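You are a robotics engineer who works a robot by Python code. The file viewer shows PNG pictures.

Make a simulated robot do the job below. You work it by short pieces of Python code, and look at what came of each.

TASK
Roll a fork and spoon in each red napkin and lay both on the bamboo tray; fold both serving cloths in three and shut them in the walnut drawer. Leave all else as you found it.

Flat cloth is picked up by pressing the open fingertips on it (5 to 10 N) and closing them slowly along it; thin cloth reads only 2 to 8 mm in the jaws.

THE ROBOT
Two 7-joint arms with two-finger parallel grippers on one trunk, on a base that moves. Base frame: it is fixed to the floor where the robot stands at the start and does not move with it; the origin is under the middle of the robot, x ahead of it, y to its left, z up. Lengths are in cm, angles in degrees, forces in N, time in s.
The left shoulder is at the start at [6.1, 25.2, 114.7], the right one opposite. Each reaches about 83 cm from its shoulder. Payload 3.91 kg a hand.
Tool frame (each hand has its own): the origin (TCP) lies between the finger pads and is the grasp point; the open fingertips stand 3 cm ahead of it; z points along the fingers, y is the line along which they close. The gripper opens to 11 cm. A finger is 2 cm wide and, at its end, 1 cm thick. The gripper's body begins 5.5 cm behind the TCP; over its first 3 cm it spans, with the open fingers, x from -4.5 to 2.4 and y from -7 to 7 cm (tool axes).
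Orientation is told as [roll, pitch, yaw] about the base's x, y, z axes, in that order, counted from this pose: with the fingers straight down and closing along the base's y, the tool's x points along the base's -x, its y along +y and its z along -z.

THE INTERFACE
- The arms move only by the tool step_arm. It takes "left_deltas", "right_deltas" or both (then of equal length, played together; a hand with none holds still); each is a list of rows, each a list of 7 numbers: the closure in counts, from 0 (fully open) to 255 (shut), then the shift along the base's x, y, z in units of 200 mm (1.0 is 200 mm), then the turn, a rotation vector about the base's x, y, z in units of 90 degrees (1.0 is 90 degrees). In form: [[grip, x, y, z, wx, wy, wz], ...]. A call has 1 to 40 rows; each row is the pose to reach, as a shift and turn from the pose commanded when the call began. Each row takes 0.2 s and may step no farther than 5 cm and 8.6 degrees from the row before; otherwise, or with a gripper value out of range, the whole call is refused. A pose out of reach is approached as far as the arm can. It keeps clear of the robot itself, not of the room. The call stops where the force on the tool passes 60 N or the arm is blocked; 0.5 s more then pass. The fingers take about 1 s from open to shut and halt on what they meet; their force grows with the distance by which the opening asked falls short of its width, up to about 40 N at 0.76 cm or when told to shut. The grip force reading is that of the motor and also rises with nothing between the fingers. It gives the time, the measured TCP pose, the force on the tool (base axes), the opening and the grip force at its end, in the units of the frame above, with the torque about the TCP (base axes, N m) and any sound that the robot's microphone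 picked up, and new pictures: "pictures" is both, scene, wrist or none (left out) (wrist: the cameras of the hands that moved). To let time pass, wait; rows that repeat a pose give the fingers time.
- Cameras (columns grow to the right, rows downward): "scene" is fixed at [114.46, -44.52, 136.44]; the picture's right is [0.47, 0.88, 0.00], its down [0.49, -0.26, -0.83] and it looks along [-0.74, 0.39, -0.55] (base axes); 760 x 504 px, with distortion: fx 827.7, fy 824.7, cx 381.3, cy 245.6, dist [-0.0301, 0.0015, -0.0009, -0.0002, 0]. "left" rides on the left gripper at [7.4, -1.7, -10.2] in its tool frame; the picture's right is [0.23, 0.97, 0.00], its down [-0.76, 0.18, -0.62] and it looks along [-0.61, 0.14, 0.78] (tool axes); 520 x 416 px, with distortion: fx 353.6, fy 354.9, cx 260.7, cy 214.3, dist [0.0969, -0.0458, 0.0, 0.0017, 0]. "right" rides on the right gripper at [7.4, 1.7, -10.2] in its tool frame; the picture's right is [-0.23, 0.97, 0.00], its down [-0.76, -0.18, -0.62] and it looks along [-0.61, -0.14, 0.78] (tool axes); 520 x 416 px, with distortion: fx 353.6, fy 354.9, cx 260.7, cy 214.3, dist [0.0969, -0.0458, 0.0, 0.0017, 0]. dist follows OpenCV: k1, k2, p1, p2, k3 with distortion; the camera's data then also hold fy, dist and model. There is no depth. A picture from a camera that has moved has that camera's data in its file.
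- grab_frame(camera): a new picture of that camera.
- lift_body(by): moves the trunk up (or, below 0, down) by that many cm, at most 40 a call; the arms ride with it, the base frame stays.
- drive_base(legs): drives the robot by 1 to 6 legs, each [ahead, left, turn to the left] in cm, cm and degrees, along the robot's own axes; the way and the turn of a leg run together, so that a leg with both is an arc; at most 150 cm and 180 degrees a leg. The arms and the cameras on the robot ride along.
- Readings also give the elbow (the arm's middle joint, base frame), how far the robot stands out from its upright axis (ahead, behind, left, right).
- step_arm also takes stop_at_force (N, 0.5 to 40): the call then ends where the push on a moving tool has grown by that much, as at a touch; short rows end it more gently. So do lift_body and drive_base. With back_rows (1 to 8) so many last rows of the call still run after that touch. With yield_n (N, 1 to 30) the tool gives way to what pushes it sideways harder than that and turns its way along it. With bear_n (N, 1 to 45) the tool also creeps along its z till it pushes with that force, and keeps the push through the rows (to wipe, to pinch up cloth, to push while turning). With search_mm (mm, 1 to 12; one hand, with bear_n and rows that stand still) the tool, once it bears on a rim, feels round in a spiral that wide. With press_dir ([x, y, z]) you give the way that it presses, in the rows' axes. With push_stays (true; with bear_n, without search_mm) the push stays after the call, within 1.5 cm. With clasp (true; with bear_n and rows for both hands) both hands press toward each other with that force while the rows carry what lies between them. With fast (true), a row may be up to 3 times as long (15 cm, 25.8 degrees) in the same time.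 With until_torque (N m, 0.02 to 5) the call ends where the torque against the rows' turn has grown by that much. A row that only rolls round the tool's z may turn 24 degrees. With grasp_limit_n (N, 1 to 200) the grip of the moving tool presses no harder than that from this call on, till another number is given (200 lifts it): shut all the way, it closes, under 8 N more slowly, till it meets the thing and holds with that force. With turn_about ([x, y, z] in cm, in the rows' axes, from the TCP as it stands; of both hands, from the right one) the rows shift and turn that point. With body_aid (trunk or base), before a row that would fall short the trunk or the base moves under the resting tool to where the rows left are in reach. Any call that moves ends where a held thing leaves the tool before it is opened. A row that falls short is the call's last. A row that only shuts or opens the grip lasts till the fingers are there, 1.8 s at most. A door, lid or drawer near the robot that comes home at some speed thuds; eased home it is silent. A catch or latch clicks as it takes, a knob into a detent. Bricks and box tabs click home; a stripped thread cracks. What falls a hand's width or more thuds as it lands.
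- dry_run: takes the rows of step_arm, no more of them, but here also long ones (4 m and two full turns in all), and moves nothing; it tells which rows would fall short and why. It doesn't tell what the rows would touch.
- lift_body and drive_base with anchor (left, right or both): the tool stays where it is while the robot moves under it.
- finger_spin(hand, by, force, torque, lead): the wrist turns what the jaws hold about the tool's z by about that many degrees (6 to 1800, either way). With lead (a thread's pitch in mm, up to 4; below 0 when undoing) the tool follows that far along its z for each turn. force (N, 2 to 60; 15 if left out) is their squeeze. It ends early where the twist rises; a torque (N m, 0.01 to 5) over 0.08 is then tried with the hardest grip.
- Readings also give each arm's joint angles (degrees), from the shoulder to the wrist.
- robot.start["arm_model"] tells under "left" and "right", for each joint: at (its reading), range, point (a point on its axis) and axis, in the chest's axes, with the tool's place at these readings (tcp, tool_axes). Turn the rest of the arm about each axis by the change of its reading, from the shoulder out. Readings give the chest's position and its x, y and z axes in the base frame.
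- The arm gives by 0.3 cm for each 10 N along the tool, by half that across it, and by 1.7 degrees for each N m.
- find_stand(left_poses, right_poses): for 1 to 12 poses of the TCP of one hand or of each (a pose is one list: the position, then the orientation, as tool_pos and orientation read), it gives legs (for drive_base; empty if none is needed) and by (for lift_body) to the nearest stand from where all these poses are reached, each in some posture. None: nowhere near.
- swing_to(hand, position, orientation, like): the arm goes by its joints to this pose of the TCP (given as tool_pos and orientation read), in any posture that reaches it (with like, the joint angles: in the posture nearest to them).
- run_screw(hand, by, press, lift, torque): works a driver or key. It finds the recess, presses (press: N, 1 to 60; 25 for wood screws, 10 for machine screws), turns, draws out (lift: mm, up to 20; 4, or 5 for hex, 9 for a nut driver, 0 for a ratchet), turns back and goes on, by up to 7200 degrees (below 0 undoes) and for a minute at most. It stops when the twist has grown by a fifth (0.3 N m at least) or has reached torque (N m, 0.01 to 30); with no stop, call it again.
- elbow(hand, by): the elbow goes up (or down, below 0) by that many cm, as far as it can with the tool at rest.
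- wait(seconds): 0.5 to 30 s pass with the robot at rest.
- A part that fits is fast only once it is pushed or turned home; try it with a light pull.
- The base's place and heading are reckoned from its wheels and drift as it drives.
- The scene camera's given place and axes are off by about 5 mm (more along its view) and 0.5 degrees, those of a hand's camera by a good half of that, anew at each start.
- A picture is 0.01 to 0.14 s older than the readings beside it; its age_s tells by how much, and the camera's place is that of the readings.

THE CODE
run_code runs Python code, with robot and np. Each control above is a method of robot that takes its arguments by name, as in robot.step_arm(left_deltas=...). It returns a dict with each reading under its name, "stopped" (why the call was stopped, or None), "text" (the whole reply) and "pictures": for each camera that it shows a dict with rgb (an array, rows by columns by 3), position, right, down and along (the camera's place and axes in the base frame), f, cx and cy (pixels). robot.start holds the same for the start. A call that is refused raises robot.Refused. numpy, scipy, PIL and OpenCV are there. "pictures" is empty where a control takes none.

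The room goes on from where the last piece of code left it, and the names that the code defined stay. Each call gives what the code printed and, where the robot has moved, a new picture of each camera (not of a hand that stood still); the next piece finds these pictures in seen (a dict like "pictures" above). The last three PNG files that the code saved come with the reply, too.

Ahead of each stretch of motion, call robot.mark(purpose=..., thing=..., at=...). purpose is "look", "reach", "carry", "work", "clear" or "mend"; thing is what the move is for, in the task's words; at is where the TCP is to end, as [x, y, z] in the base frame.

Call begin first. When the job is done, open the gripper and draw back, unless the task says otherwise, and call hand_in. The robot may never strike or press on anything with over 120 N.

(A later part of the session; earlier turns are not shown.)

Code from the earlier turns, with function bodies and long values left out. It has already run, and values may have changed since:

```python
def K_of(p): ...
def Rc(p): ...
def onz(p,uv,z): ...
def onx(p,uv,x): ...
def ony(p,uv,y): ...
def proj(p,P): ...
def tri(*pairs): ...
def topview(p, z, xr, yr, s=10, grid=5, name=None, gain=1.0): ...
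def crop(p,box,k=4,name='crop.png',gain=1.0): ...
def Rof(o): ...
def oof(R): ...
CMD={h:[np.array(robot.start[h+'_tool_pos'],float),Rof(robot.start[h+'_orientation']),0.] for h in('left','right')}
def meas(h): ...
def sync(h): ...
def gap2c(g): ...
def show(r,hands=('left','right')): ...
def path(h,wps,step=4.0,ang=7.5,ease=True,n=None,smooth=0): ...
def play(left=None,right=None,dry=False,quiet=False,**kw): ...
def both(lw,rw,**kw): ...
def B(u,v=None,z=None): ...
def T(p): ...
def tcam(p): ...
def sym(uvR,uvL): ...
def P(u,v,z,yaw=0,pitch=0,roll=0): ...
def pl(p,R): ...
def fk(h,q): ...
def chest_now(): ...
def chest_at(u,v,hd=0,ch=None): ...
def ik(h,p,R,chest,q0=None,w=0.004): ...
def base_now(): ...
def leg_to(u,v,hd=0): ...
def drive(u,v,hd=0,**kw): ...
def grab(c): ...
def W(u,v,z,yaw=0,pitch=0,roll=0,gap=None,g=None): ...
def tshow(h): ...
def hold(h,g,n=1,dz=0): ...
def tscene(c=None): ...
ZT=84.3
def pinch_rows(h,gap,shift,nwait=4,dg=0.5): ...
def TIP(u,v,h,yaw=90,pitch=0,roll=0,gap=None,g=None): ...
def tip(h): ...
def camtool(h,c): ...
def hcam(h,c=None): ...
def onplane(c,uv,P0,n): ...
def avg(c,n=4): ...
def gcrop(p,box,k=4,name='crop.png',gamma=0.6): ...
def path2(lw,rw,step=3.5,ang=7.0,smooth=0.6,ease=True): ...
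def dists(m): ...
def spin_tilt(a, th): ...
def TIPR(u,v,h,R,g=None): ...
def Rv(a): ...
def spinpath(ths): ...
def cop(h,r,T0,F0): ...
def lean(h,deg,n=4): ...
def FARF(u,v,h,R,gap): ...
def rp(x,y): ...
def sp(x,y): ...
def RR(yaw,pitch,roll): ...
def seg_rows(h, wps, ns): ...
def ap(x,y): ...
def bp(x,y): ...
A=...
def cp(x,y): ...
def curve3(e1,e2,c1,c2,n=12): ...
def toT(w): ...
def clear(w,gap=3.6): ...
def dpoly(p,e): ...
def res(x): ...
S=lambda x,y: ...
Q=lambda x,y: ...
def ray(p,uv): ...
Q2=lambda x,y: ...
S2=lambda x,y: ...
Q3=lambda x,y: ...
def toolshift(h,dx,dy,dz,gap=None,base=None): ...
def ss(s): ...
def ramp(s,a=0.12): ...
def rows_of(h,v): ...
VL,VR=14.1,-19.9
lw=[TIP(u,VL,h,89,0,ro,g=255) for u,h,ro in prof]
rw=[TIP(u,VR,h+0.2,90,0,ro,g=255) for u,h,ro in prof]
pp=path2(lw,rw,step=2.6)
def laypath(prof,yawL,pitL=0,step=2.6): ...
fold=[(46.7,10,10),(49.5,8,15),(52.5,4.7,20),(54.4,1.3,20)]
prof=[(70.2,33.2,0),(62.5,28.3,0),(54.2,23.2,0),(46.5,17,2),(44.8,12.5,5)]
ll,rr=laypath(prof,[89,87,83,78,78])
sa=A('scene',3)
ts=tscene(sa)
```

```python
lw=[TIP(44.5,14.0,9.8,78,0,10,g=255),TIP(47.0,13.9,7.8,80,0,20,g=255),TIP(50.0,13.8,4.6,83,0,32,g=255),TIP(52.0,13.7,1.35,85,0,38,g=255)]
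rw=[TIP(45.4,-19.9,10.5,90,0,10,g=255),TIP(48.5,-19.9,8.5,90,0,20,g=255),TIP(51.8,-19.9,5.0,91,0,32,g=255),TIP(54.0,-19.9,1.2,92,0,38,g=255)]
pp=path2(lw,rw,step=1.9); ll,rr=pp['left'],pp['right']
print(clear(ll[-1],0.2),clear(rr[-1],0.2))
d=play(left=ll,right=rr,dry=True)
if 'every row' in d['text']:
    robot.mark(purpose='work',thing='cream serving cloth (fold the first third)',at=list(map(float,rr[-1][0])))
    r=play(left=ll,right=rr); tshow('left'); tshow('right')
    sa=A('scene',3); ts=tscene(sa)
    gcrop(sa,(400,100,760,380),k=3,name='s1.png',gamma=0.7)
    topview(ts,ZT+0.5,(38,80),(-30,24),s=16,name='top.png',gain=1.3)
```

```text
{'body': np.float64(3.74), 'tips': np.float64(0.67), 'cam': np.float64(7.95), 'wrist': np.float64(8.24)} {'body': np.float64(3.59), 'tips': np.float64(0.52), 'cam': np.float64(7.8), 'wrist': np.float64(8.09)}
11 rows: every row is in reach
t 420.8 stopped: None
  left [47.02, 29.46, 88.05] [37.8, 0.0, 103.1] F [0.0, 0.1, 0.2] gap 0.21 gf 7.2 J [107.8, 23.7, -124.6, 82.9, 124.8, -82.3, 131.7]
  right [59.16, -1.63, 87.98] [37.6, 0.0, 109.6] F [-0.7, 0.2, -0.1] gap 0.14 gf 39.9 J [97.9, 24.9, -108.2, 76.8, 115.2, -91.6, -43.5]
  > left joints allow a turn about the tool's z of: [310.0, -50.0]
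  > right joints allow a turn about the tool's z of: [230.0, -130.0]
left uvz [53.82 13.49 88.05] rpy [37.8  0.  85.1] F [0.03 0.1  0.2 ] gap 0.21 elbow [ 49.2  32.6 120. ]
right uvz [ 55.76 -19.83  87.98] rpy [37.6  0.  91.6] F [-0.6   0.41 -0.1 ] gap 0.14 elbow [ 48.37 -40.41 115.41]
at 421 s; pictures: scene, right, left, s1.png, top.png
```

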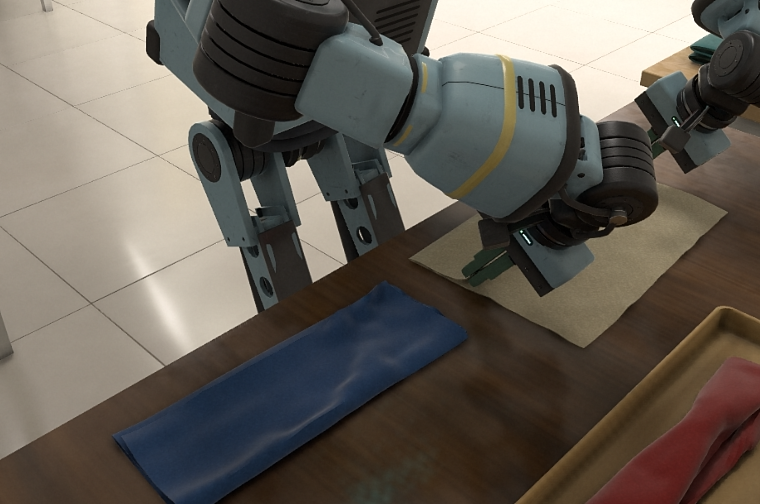

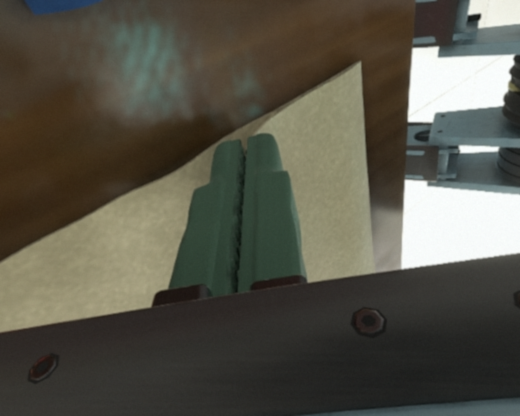

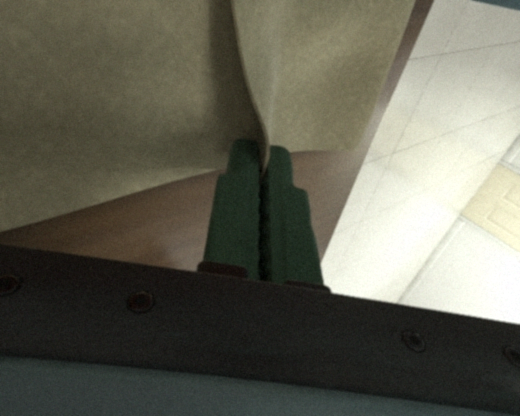

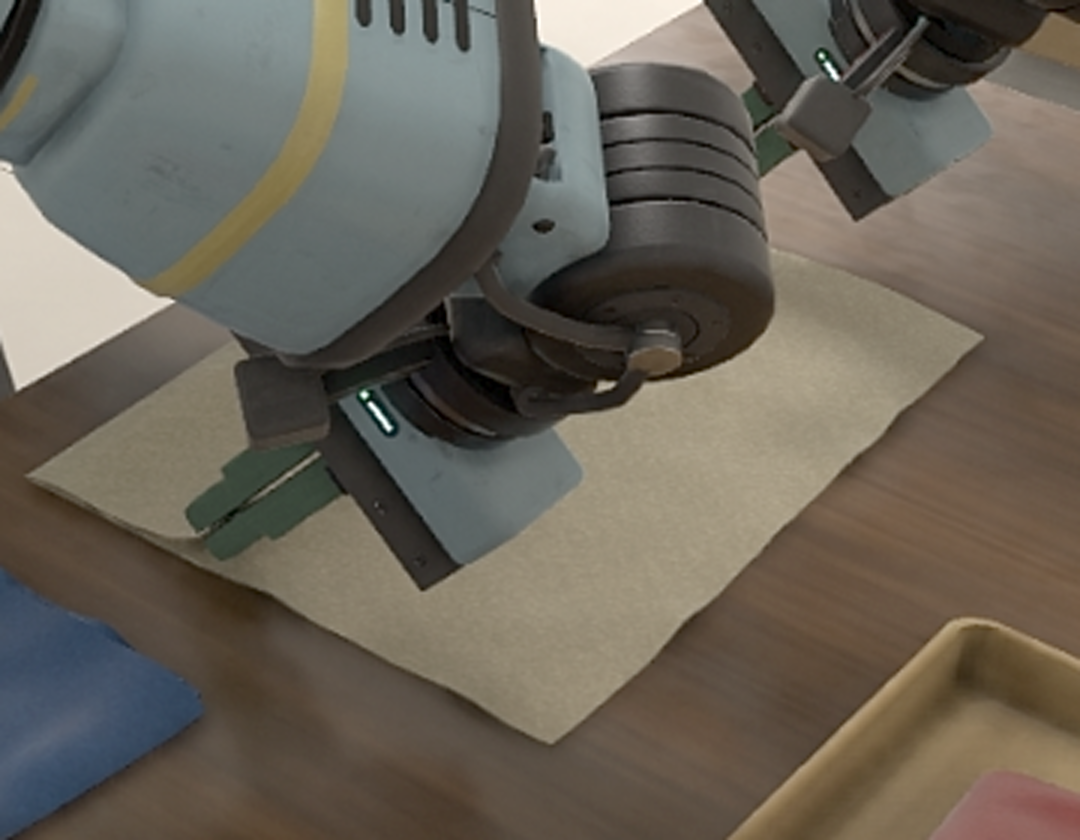

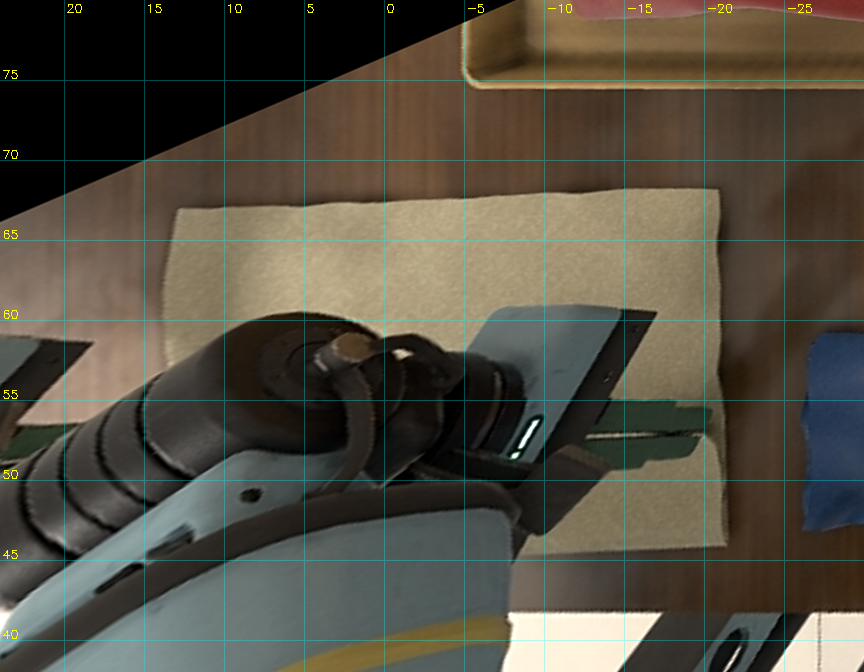

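```python
import linecache
hl=hcam('left',A('left',3)); hr=hcam('right',A('right',3))
print('left near fold',onz(hl,(364,148),ZT+0.4),onz(hl,(410,5),ZT+0.4),'side',onz(hl,(220,170),ZT+0.2),onz(hl,(0,232),ZT+0.2))
print('right near fold',onz(hr,(361,62),ZT+0.4),onz(hr,(374,270),ZT+0.4),'side',onz(hr,(170,174),ZT+0.2),onz(hr,(0,261),ZT+0.2))
ks=sorted([k for k in linecache.cache if k.startswith('code') and k[4:].isdigit()],key=lambda s:int(s[4:]))
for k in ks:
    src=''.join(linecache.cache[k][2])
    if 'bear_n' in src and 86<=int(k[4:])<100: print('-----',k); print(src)
```

```text
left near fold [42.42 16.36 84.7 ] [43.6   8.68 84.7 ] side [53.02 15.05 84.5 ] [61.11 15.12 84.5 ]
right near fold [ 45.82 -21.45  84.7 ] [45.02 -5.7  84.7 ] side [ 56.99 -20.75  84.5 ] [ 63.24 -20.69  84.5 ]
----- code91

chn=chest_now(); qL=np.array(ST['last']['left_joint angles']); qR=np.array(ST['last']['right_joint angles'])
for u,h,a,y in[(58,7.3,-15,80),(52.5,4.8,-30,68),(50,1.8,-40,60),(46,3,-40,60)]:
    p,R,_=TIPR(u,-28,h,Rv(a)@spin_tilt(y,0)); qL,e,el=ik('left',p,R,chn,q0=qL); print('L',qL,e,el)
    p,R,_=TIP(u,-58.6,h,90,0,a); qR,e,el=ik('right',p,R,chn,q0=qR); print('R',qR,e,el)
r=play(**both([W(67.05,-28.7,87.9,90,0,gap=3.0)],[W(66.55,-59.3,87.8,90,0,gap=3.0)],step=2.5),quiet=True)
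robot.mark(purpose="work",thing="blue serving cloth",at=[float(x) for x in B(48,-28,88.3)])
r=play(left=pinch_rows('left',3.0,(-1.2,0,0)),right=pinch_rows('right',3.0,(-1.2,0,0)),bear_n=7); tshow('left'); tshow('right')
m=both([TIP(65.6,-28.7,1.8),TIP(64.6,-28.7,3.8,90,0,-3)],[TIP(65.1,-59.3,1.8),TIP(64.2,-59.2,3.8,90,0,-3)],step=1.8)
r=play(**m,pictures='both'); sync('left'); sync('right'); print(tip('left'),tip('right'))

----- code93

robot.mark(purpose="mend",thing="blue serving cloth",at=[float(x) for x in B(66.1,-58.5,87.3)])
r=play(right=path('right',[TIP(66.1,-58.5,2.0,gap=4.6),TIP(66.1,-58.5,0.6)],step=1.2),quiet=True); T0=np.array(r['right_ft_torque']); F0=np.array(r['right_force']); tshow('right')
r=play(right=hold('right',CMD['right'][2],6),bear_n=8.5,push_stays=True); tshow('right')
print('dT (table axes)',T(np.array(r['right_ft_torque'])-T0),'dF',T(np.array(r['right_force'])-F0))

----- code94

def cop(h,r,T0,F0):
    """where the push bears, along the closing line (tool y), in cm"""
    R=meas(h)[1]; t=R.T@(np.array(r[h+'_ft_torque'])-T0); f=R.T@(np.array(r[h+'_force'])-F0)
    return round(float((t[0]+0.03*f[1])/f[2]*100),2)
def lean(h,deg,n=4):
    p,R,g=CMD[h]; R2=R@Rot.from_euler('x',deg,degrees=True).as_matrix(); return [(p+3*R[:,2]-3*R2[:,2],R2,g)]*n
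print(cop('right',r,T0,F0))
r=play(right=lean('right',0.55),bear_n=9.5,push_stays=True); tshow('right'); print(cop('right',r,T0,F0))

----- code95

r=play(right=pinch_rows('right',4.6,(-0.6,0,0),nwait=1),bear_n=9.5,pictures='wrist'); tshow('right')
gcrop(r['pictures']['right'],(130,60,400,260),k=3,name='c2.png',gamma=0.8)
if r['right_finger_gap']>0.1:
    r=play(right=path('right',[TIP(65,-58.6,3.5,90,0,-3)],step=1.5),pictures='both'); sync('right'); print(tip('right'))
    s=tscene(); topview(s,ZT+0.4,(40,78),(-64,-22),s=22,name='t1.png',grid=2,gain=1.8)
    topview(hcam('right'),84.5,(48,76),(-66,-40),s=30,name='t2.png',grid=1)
at 421 s; pictures: none, as the robot has not moved
```

```python
l1=seg_rows('left',[TIP(52.8,13.5,1.3,85,0,38,g=255),TIP(52.7,13.5,1.9,85,0,38,gap=2.0)],[2,2])
r1=seg_rows('right',[TIP(54.1,-19.9,1.2,92,0,38,g=255),TIP(53.9,-19.9,1.8,92,0,38,gap=2.0)],[2,2])
def then(h,first,wps,**kw):
    sv=[CMD[h][0].copy(),CMD[h][1].copy(),CMD[h][2]]
    CMD[h]=[first[-1][0],first[-1][1],first[-1][2]]
    try: return first+path(h,wps,**kw)
    finally: CMD[h]=sv
ll=then('left',l1,[TIP(56.5,13.2,3.6,86,0,32,gap=2.6),TIP(61,12.4,4.2,89,0,12,gap=4.6),TIP(63.7,11.9,2.2,90,0,0,gap=4.6)],n=10,smooth=0.5)
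rr=then('right',r1,[TIP(57.7,-19.8,3.5,92,0,32,gap=2.6),TIP(62.2,-19.5,4.2,91,0,12,gap=4.6),TIP(64.9,-19.2,2.0,91,0,0,gap=4.6)],n=10,smooth=0.5)
d=play(left=ll,right=rr,dry=True)
if 'every row' in d['text']:
    robot.mark(purpose='reach',thing='cream serving cloth (far corners)',at=list(map(float,rr[-1][0])))
    r=play(left=ll,right=rr); tshow('left'); tshow('right')
    sa=A('scene',3); ts=tscene(sa); hl=hcam('left',A('left',3)); hr=hcam('right',A('right',3))
    topview(ts,ZT+0.4,(38,76),(-26,22),s=18,name='top.png',gain=1.3)
    topview(hl,ZT+0.2,(50,74),(2,20),s=32,name='t1.png',grid=1)
    topview(hr,ZT+0.2,(50,74),(-27,-9),s=32,name='t2.png',grid=1)
```

```text
14 rows: every row is in reach
t 424.1 stopped: None
  left [56.89, 30.94, 89.49] [0.2, -0.2, 107.8] F [-0.4, 0.1, 0.1] gap 4.67 gf 0.0 J [116.6, 25.1, -126.8, 92.0, 98.9, -57.5, 151.4]
  right [67.61, 1.79, 89.35] [0.3, -0.1, 109.0] F [0.0, 0.0, 0.1] gap 4.66 gf 0.0 J [106.3, 28.5, -111.4, 88.4, 89.9, -68.2, -31.1]
  > left joints allow a turn about the tool's z of: [320.0, -20.0]
  > right joints allow a turn about the tool's z of: [200.0, -140.0]
left uvz [63.67 11.85 89.49] rpy [ 0.2 -0.2 89.8] F [-0.35  0.22  0.1 ] gap 4.67 elbow [ 48.8   33.35 124.7 ]
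right uvz [ 64.85 -19.19  89.35] rpy [ 0.3 -0.1 91. ] F [0.  0.  0.1] gap 4.66 elbow [ 48.15 -42.46 119.8 ]
at 424 s; pictures: scene, right, left, top.png, t1.png, t2.png
```

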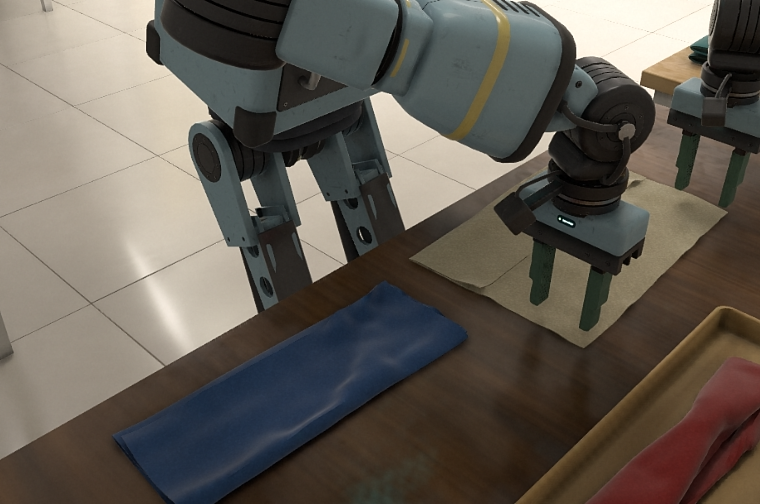

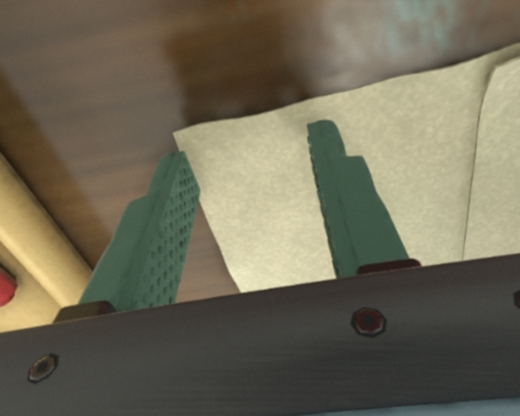

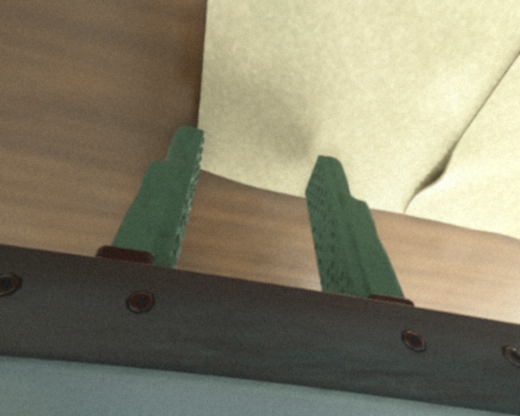

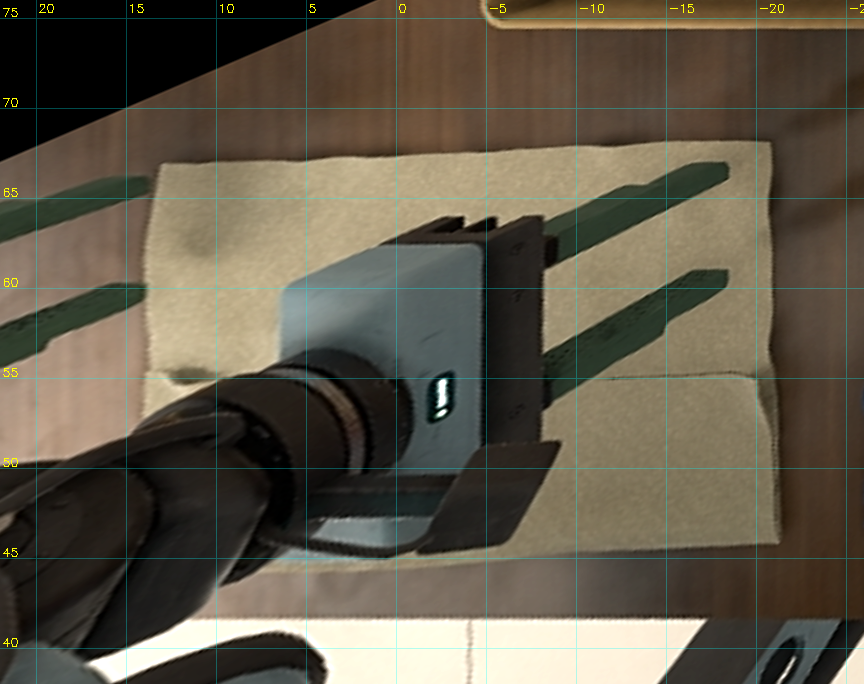

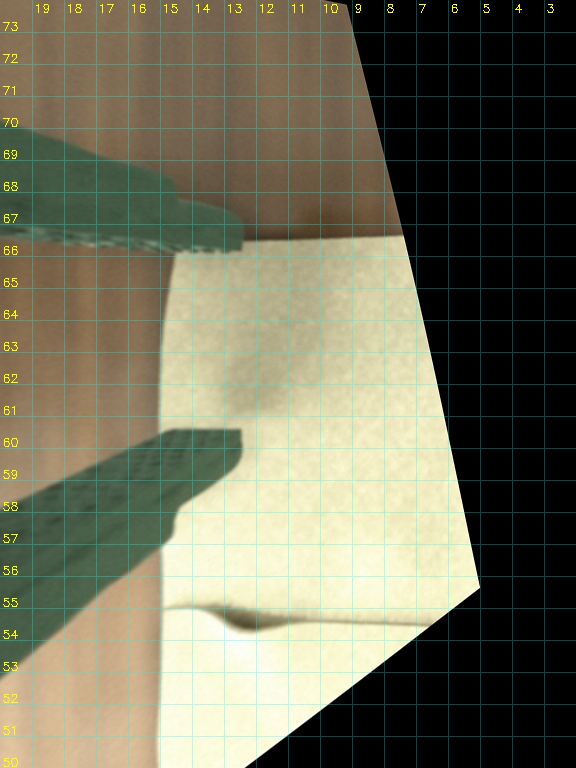

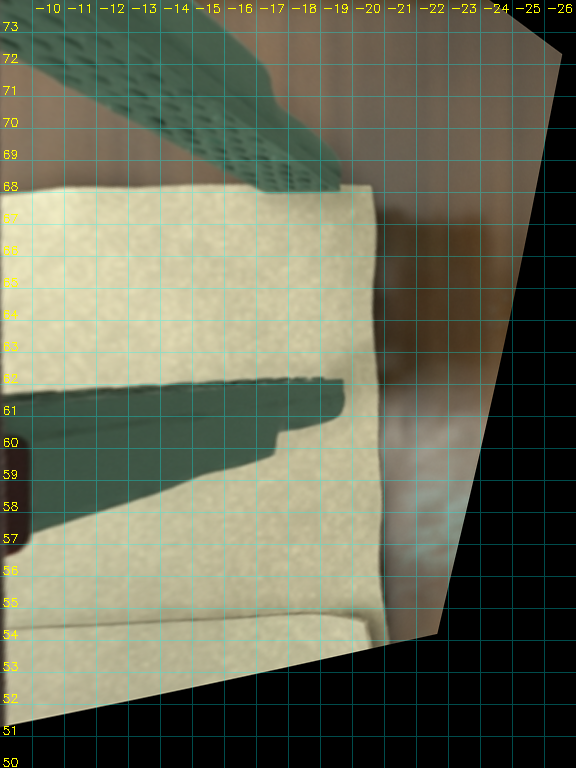

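```python
robot.mark(purpose='reach',thing='cream serving cloth (far corners)',at=list(map(float,B(65.2,-19.2,87.3))))
ll=seg_rows('left',[TIP(63.5,13.0,0.75,90,0,0,gap=4.6)],[3]); rr=seg_rows('right',[TIP(65.2,-19.2,0.6,91,0,-0.5,gap=4.6)],[3])
r=play(left=ll,right=rr,quiet=True)
Z={h:(np.array(r[h+'_ft_torque']),np.array(r[h+'_force'])) for h in('left','right')}; tshow('left'); tshow('right')
r=play(left=hold('left',CMD['left'][2],6),right=hold('right',CMD['right'][2],6),bear_n=9.5,push_stays=True); tshow('left'); tshow('right')
print({h:cop(h,r,*Z[h]) for h in Z})
```

```text
left uvz [63.49 12.99 88.12] rpy [ 0.2 -0.1 89.8] F [-0.13 -0.06  0.  ] gap 4.67 elbow [ 48.49  34.4  123.43]
right uvz [ 65.11 -19.21  87.99] rpy [-0.4  0.  91. ] F [0.09 0.29 0.2 ] gap 4.66 elbow [ 48.21 -42.24 118.9 ]
t 426.5 stopped: None
  left [56.42, 31.91, 87.37] [-0.1, -0.1, 108.2] F [-0.2, 0.2, 10.3] gap 4.58 gf 0.0 J [113.8, 26.8, -126.0, 91.6, 95.5, -56.9, 151.8]
  right [67.85, 1.85, 87.28] [-0.5, 0.0, 109.0] F [0.2, -1.4, 9.9] gap 4.66 gf 0.2 J [104.3, 27.8, -111.6, 86.7, 87.9, -66.6, -31.2]
  > left joints allow a turn about the tool's z of: [320.0, -20.0]
  > right joints allow a turn about the tool's z of: [200.0, -140.0]
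left uvz [63.52 12.91 87.37] rpy [-0.1 -0.1 90.2] F [-0.13  0.25 10.3 ] gap 4.58 elbow [ 48.67  34.25 122.92]
right uvz [ 65.1  -19.21  87.28] rpy [-0.5  0.  91. ] F [-0.24 -1.39  9.9 ] gap 4.66 elbow [ 48.26 -42.05 118.39]
{'left': 1.45, 'right': 0.24}
at 427 s; pictures: scene, right, left
```

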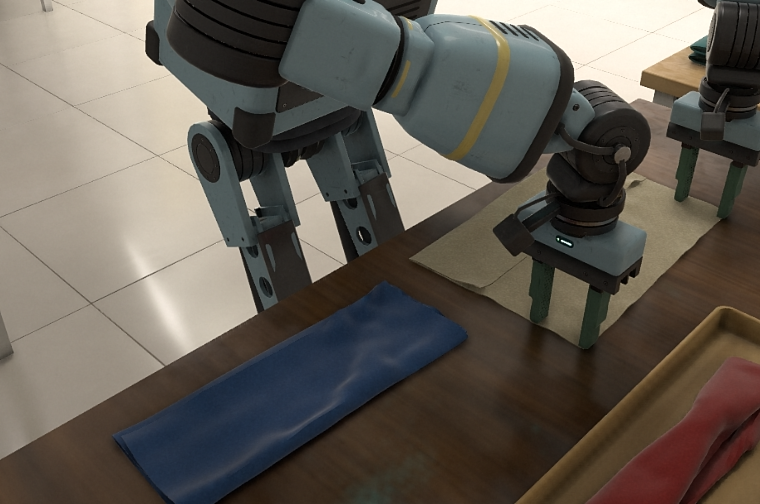

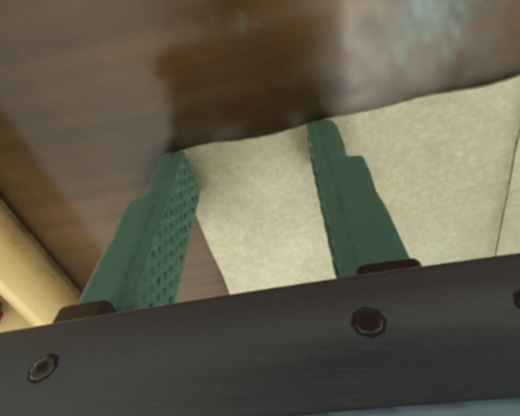

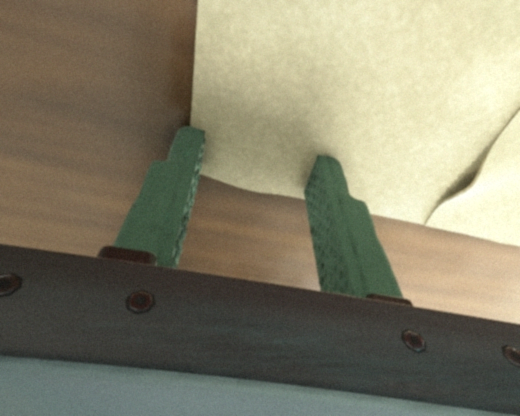

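```python
robot.mark(purpose='work',thing='cream serving cloth (pinch the far corners)',at=list(map(float,B(64.5,-19.2,87.3))))
ll=then('left',lean('left',-0.35,2),[TIP(63.5,12.9,0.07)],n=1)[:2]
sv=list(CMD['left']); CMD['left']=list(ll[-1]); ll=ll+pinch_rows('left',4.6,(-0.6,0,0),nwait=1); CMD['left']=sv
rr=hold('right',CMD['right'][2],2)+pinch_rows('right',4.6,(-0.6,0,0),nwait=1)
r=play(left=ll,right=rr,bear_n=9.5); tshow('left'); tshow('right')
gcrop(A('left',2),(130,60,400,260),k=3,name='l.png',gamma=1.0); gcrop(A('right',2),(110,60,380,260),k=3,name='r.png',gamma=1.0)
```

```text
t 431.7 stopped: None
  left [55.95, 31.77, 87.34] [-0.2, -0.1, 107.9] F [1.8, 1.0, 9.8] gap 0.24 gf 40.1 J [113.9, 27.3, -125.8, 93.1, 94.4, -56.9, 152.7]
  right [67.33, 1.72, 87.26] [-1.0, -0.3, 108.9] F [1.7, 0.7, 9.8] gap 0.24 gf 40.2 J [104.3, 28.7, -111.5, 88.9, 86.6, -66.1, -29.5]
  > left joints allow a turn about the tool's z of: [320.0, -20.0]
  > right joints allow a turn about the tool's z of: [200.0, -140.0]
left uvz [63.03 12.93 87.34] rpy [-0.2 -0.1 89.9] F [2.02 0.39 9.8 ] gap 0.24 elbow [ 48.53  34.49 122.89]
right uvz [ 64.57 -19.17  87.26] rpy [-1.  -0.3 90.9] F [1.83 0.14 9.8 ] gap 0.24 elbow [ 48.   -42.5  118.41]
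at 432 s; pictures: scene, right, left, l.png, r.png
```

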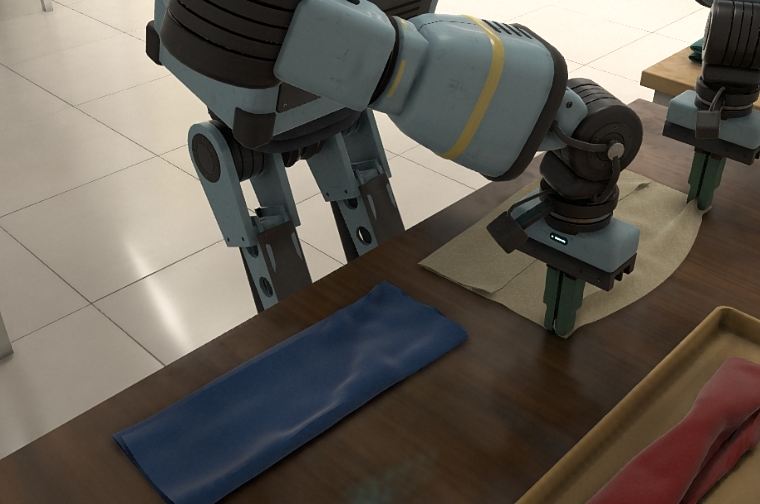

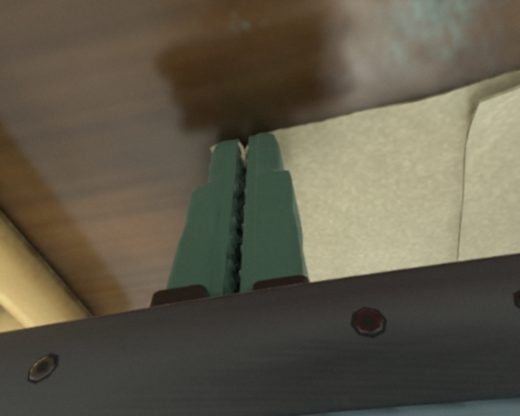

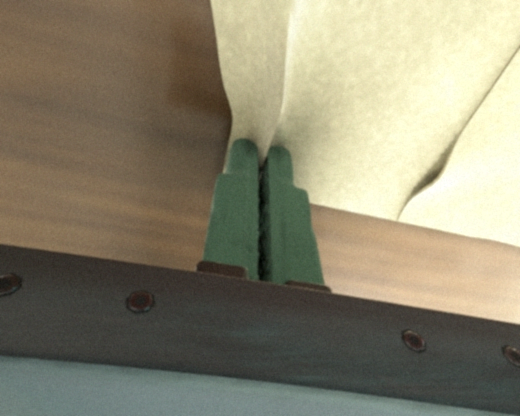

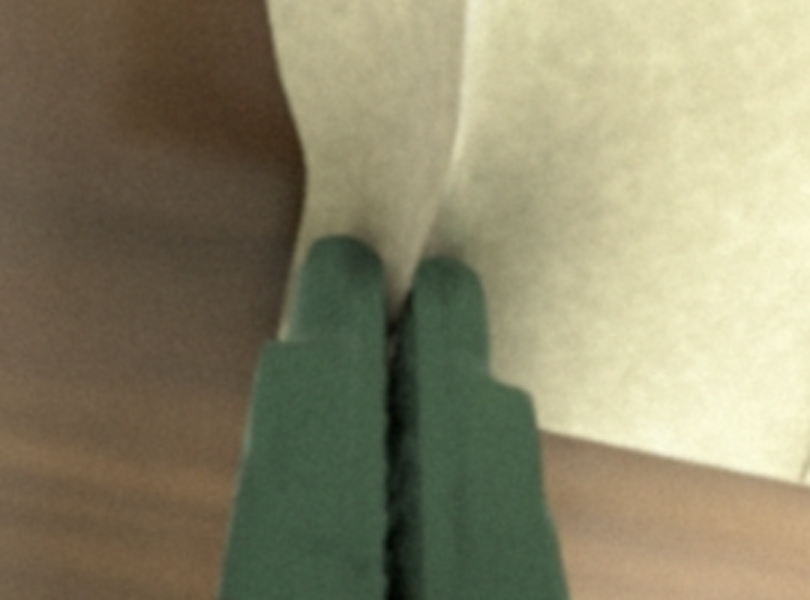

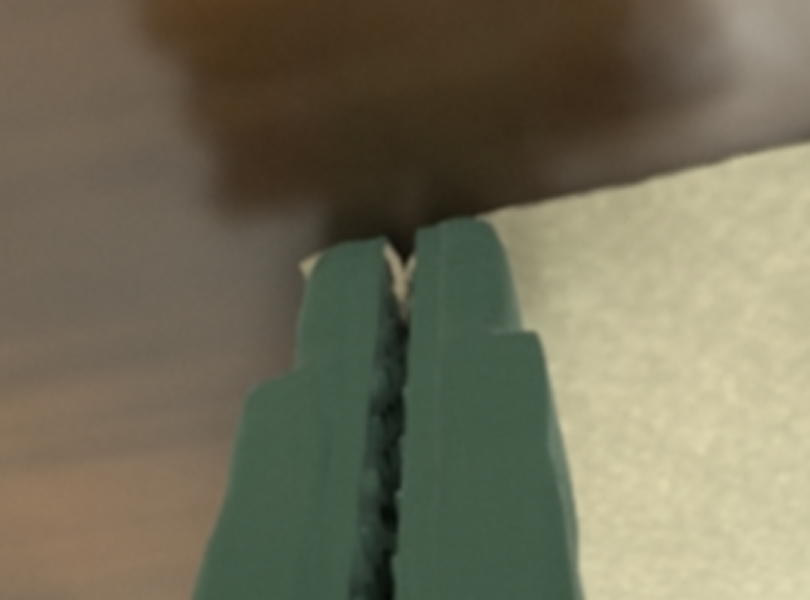

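```python
sa=A('scene',3); ts=tscene(sa); hl=hcam('left',A('left',3)); hr=hcam('right',A('right',3))
topview(ts,ZT+0.4,(38,76),(-26,22),s=18,name='top.png',gain=1.3)
print('inner edge L',onz(hl,(400,218),ZT+0.4),onz(hl,(519,50),ZT+0.4),'R',onz(hr,(473,105),ZT+0.4),onz(hr,(459,258),ZT+0.4))
print('near fold R',onz(ts,(418,263),ZT+0.4))
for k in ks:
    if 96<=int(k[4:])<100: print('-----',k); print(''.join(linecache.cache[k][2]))
```

```text
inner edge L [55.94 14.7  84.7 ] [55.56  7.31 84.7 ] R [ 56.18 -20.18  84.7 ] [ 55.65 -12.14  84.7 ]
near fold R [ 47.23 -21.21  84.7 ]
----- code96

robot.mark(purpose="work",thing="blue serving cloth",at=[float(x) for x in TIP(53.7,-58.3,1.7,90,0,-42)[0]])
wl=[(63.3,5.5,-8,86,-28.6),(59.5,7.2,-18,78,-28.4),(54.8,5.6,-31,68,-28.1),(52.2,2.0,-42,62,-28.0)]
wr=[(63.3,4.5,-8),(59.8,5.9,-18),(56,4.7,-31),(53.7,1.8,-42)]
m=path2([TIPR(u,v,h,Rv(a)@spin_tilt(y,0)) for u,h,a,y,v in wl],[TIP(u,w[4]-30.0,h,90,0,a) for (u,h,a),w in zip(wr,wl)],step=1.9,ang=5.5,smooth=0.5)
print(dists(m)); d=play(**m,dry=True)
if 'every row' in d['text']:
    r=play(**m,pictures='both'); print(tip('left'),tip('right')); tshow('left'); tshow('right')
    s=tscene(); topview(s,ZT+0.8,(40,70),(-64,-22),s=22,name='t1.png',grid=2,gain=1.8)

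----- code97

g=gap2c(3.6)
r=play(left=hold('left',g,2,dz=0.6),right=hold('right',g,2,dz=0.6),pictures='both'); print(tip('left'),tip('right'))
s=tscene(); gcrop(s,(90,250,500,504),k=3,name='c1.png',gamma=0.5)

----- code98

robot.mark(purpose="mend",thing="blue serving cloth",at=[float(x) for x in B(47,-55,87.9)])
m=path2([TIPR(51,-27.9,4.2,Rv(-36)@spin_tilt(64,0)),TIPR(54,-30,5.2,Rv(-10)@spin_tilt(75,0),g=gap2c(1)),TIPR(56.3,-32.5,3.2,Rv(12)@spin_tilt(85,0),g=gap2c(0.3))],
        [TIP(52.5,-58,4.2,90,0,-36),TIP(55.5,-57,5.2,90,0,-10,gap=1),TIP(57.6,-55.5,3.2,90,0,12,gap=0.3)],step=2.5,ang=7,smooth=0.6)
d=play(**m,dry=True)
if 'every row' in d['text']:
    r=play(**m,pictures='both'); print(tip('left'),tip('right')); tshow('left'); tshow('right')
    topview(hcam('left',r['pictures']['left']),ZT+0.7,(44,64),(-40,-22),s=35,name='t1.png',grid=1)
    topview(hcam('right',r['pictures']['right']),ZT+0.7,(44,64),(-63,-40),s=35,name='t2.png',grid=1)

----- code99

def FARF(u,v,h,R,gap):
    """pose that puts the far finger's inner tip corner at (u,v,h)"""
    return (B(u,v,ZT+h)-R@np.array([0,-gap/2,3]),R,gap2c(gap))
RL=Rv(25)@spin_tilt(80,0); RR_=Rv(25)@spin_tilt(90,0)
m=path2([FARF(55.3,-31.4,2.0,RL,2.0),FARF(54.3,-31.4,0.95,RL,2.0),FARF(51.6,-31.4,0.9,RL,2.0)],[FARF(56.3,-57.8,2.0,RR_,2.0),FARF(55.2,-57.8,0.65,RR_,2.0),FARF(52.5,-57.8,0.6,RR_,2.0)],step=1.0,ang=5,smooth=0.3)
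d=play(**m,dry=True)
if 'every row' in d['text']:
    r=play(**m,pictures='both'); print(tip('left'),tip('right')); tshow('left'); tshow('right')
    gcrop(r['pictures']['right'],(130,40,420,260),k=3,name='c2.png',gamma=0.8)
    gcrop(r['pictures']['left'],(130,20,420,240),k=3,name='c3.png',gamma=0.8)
at 432 s; pictures: top.png
```

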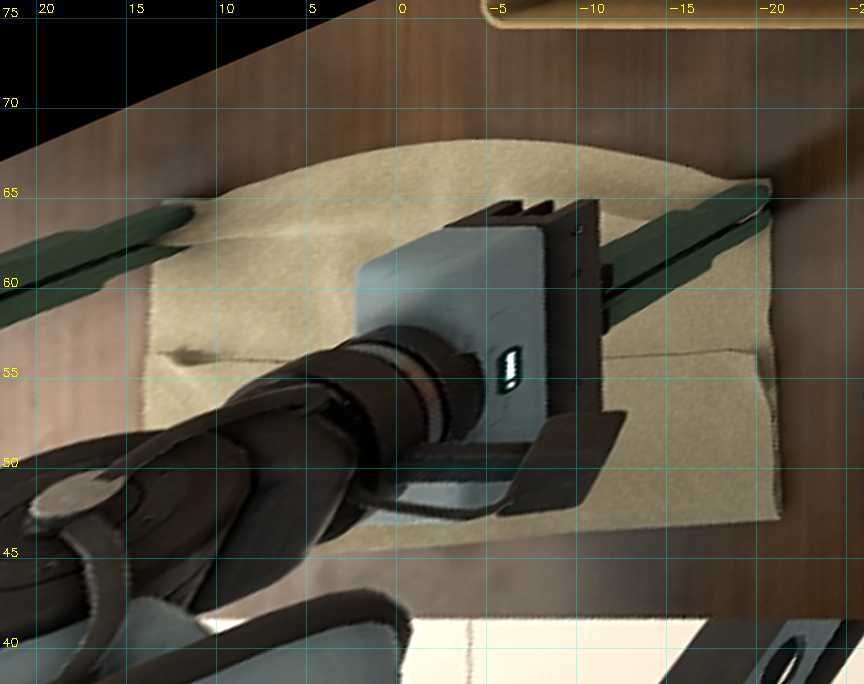

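```python
wl=[(62.8,1.6,0,90,12.9),(61.2,4.6,-5,86,12.9),(57.5,5.9,-12,80,13.0),(53.4,4.7,-20,74,13.1),(51.0,1.8,-24,70,13.2)]
wr=[(64.3,1.5,0),(62.7,4.6,-5),(58.9,5.9,-12),(54.8,4.7,-20),(52.4,1.7,-24)]
m=path2([TIPR(u,v,h,Rv(a)@spin_tilt(y,0),g=255) for u,h,a,y,v in wl],[TIP(u,w[4]-32.1,h,91,0,a,g=255) for (u,h,a),w in zip(wr,wl)],step=1.9,ang=5.5,smooth=0.5)
print(dists(m)); d=play(**m,dry=True)
if 'every row' in d['text']:
    robot.mark(purpose='work',thing='cream serving cloth (fold the last third)',at=list(map(float,m['right'][-1][0])))
    r=play(**m); print(tip('left'),tip('right')); tshow('left'); tshow('right')
    sa=A('scene',3); ts=tscene(sa)
    topview(ts,ZT+0.8,(38,70),(-26,22),s=20,name='top.png',gain=1.3)
    gcrop(sa,(390,100,720,330),k=3,name='s1.png',gamma=0.7)
```

```text
[32.1 32.1 32.1 32.1 32.1 32.1 32.1 32.1 32.1 32.1 32.1 32.1]
12 rows: every row is in reach
t 434.5 stopped: None
  left [43.13, 28.03, 88.44] [-22.2, -8.0, 90.0] F [-0.3, 0.0, -0.1] gap 0.24 gf 39.9 J [93.1, 45.0, -109.7, 135.1, 37.3, -80.7, 170.4]
  right [54.43, -2.26, 88.3] [-23.4, 0.3, 108.8] F [0.2, 0.2, 0.1] gap 0.22 gf 39.7 J [103.4, 37.7, -119.7, 131.4, 41.1, -74.1, 16.0]
  > left joints allow a turn about the tool's z of: [360.0, -90.0]
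  > right joints allow a turn about the tool's z of: [250.0, -210.0]
[50.88 13.35  1.39] [ 52.26 -18.97   1.25]
left uvz [49.68 13.33 88.44] rpy [-22.2  -8.   72. ] F [-0.29  0.09 -0.1 ] gap 0.24 elbow [ 42.24  42.94 114.09]
right uvz [ 51.07 -18.97  88.3 ] rpy [-23.4   0.3  90.8] F [0.25 0.13 0.1 ] gap 0.22 elbow [ 45.3  -47.31 118.  ]
at 435 s; pictures: scene, right, left, top.png, s1.png
```

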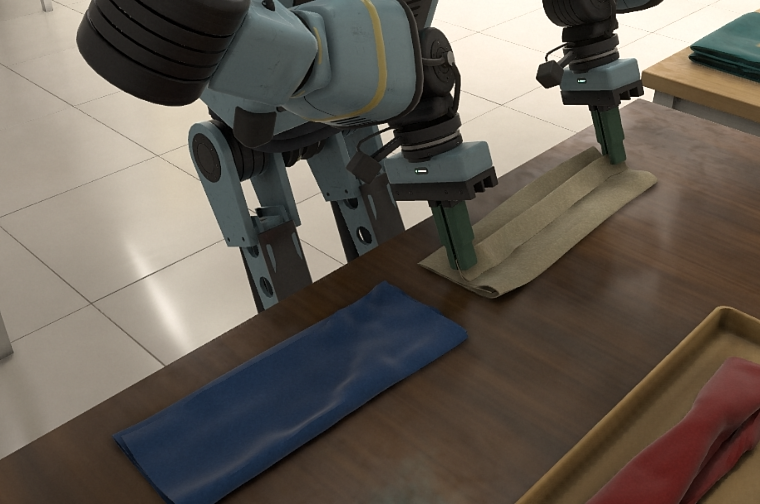

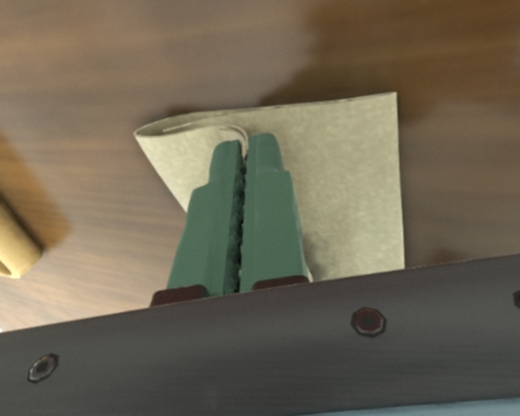

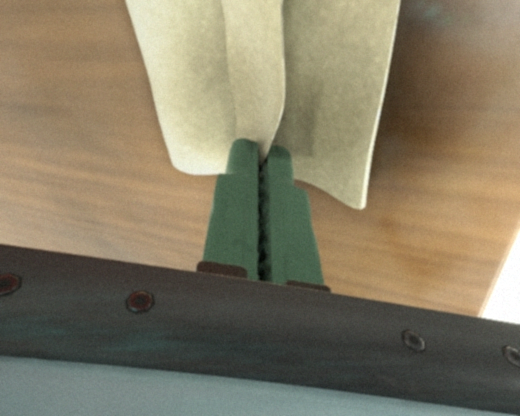

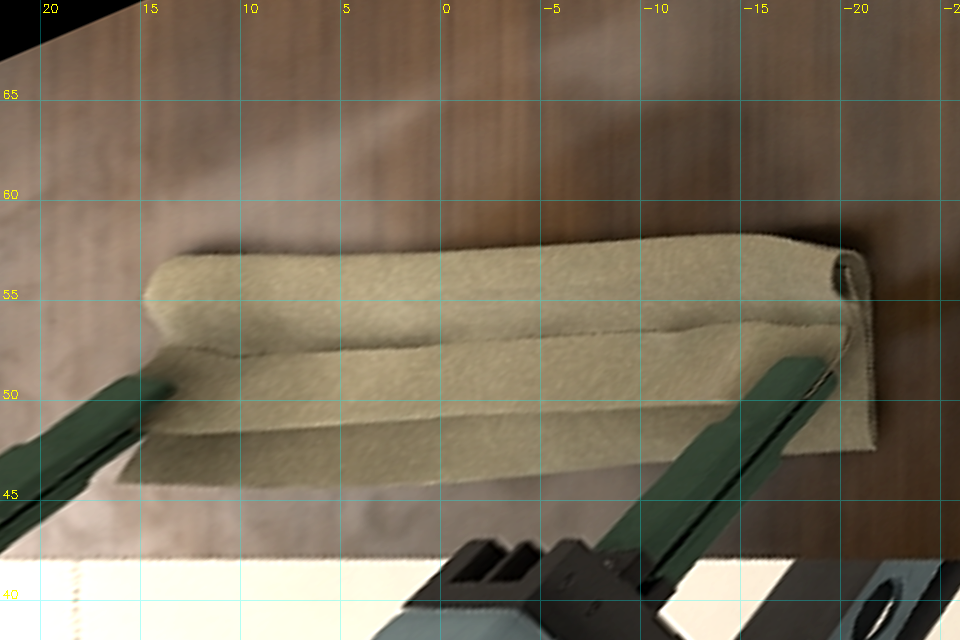

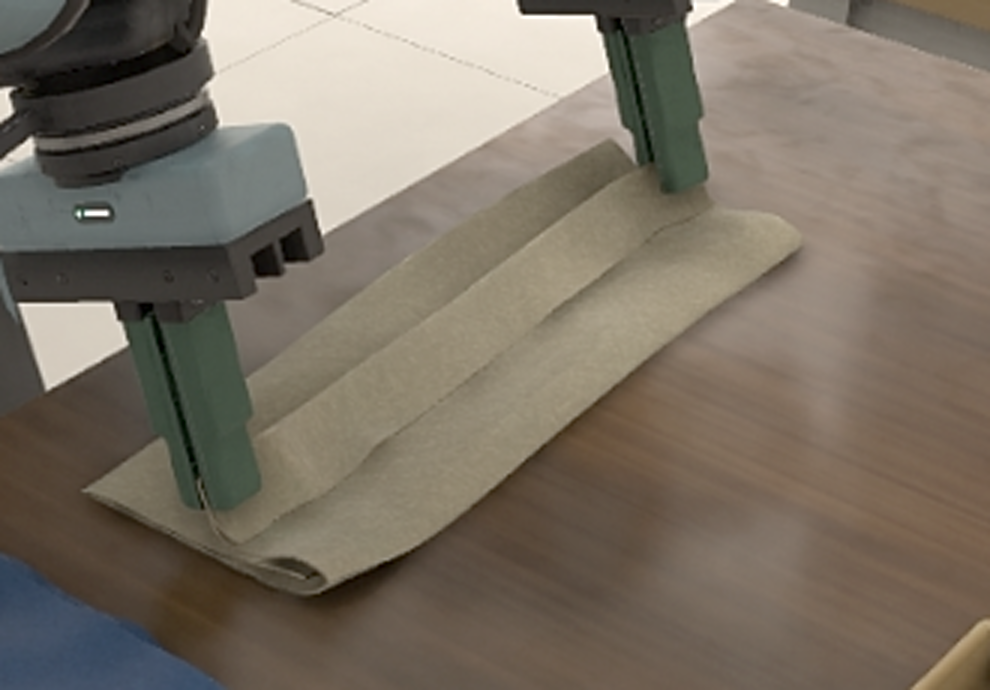

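```python
RLa=Rv(-12)@spin_tilt(74,0); RLb=Rv(8)@spin_tilt(84,0); RRb=Rv(8)@spin_tilt(92,0)
ll=seg_rows('left',[TIPR(50.8,13.2,2.1,Rv(-20)@spin_tilt(71,0),g=gap2c(2.5)),FARF(53.8,12.9,2.5,Rv(-5)@spin_tilt(78,0),6.0),FARF(54.1,12.7,1.6,RLb,6.5),FARF(54.0,12.7,0.95,RLb,6.5)],[2,3,2,2])
rr=seg_rows('right',[TIP(52.2,-18.9,2.0,91,0,-20,gap=2.5),FARF(55.1,-18.7,2.4,Rv(-5)@spin_tilt(92,0),6.0),FARF(55.4,-18.6,1.5,RRb,6.5),FARF(55.3,-18.6,0.8,RRb,6.5)],[2,3,2,2])
d=play(left=ll,right=rr,dry=True)
if 'every row' in d['text']:
    robot.mark(purpose='work',thing='cream serving cloth (smooth the hem over)',at=list(map(float,rr[-1][0])))
    r=play(left=ll,right=rr); tshow('left'); tshow('right')
    sa=A('scene',3); ts=tscene(sa)
    gcrop(sa,(390,100,720,330),k=3,name='s1.png',gamma=0.7)
    La=A('left',3); Ra=A('right',3)
    gcrop(La,(100,0,420,260),k=3,name='l.png',gamma=1.1); gcrop(Ra,(80,40,400,280),k=3,name='r.png',gamma=1.1)
```

```text
9 rows: every row is in reach
t 437.0 stopped: None
  left [44.55, 28.3, 88.25] [8.4, 0.9, 102.3] F [-0.4, 0.1, 1.6] gap 6.53 gf 0.1 J [91.3, 41.8, -96.7, 114.3, 79.8, -81.6, 157.9]
  right [55.65, -1.66, 88.12] [8.3, -0.2, 109.9] F [-0.3, 0.3, 0.6] gap 6.56 gf 0.1 J [106.3, 34.4, -114.8, 110.4, 88.4, -68.7, -17.1]
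  > left joints allow a turn about the tool's z of: [330.0, -10.0]
  > right joints allow a turn about the tool's z of: [190.0, -150.0]
left uvz [51.11 13.15 88.25] rpy [ 8.4  0.9 84.3] F [-0.35  0.22  1.6 ] gap 6.53 elbow [ 43.41  41.42 113.61]
right uvz [ 52.41 -18.78  88.12] rpy [ 8.3 -0.2 91.9] F [-0.19  0.38  0.6 ] gap 6.56 elbow [ 46.51 -45.49 119.6 ]
at 437 s; pictures: scene, right, left, s1.png, l.png, r.png
```

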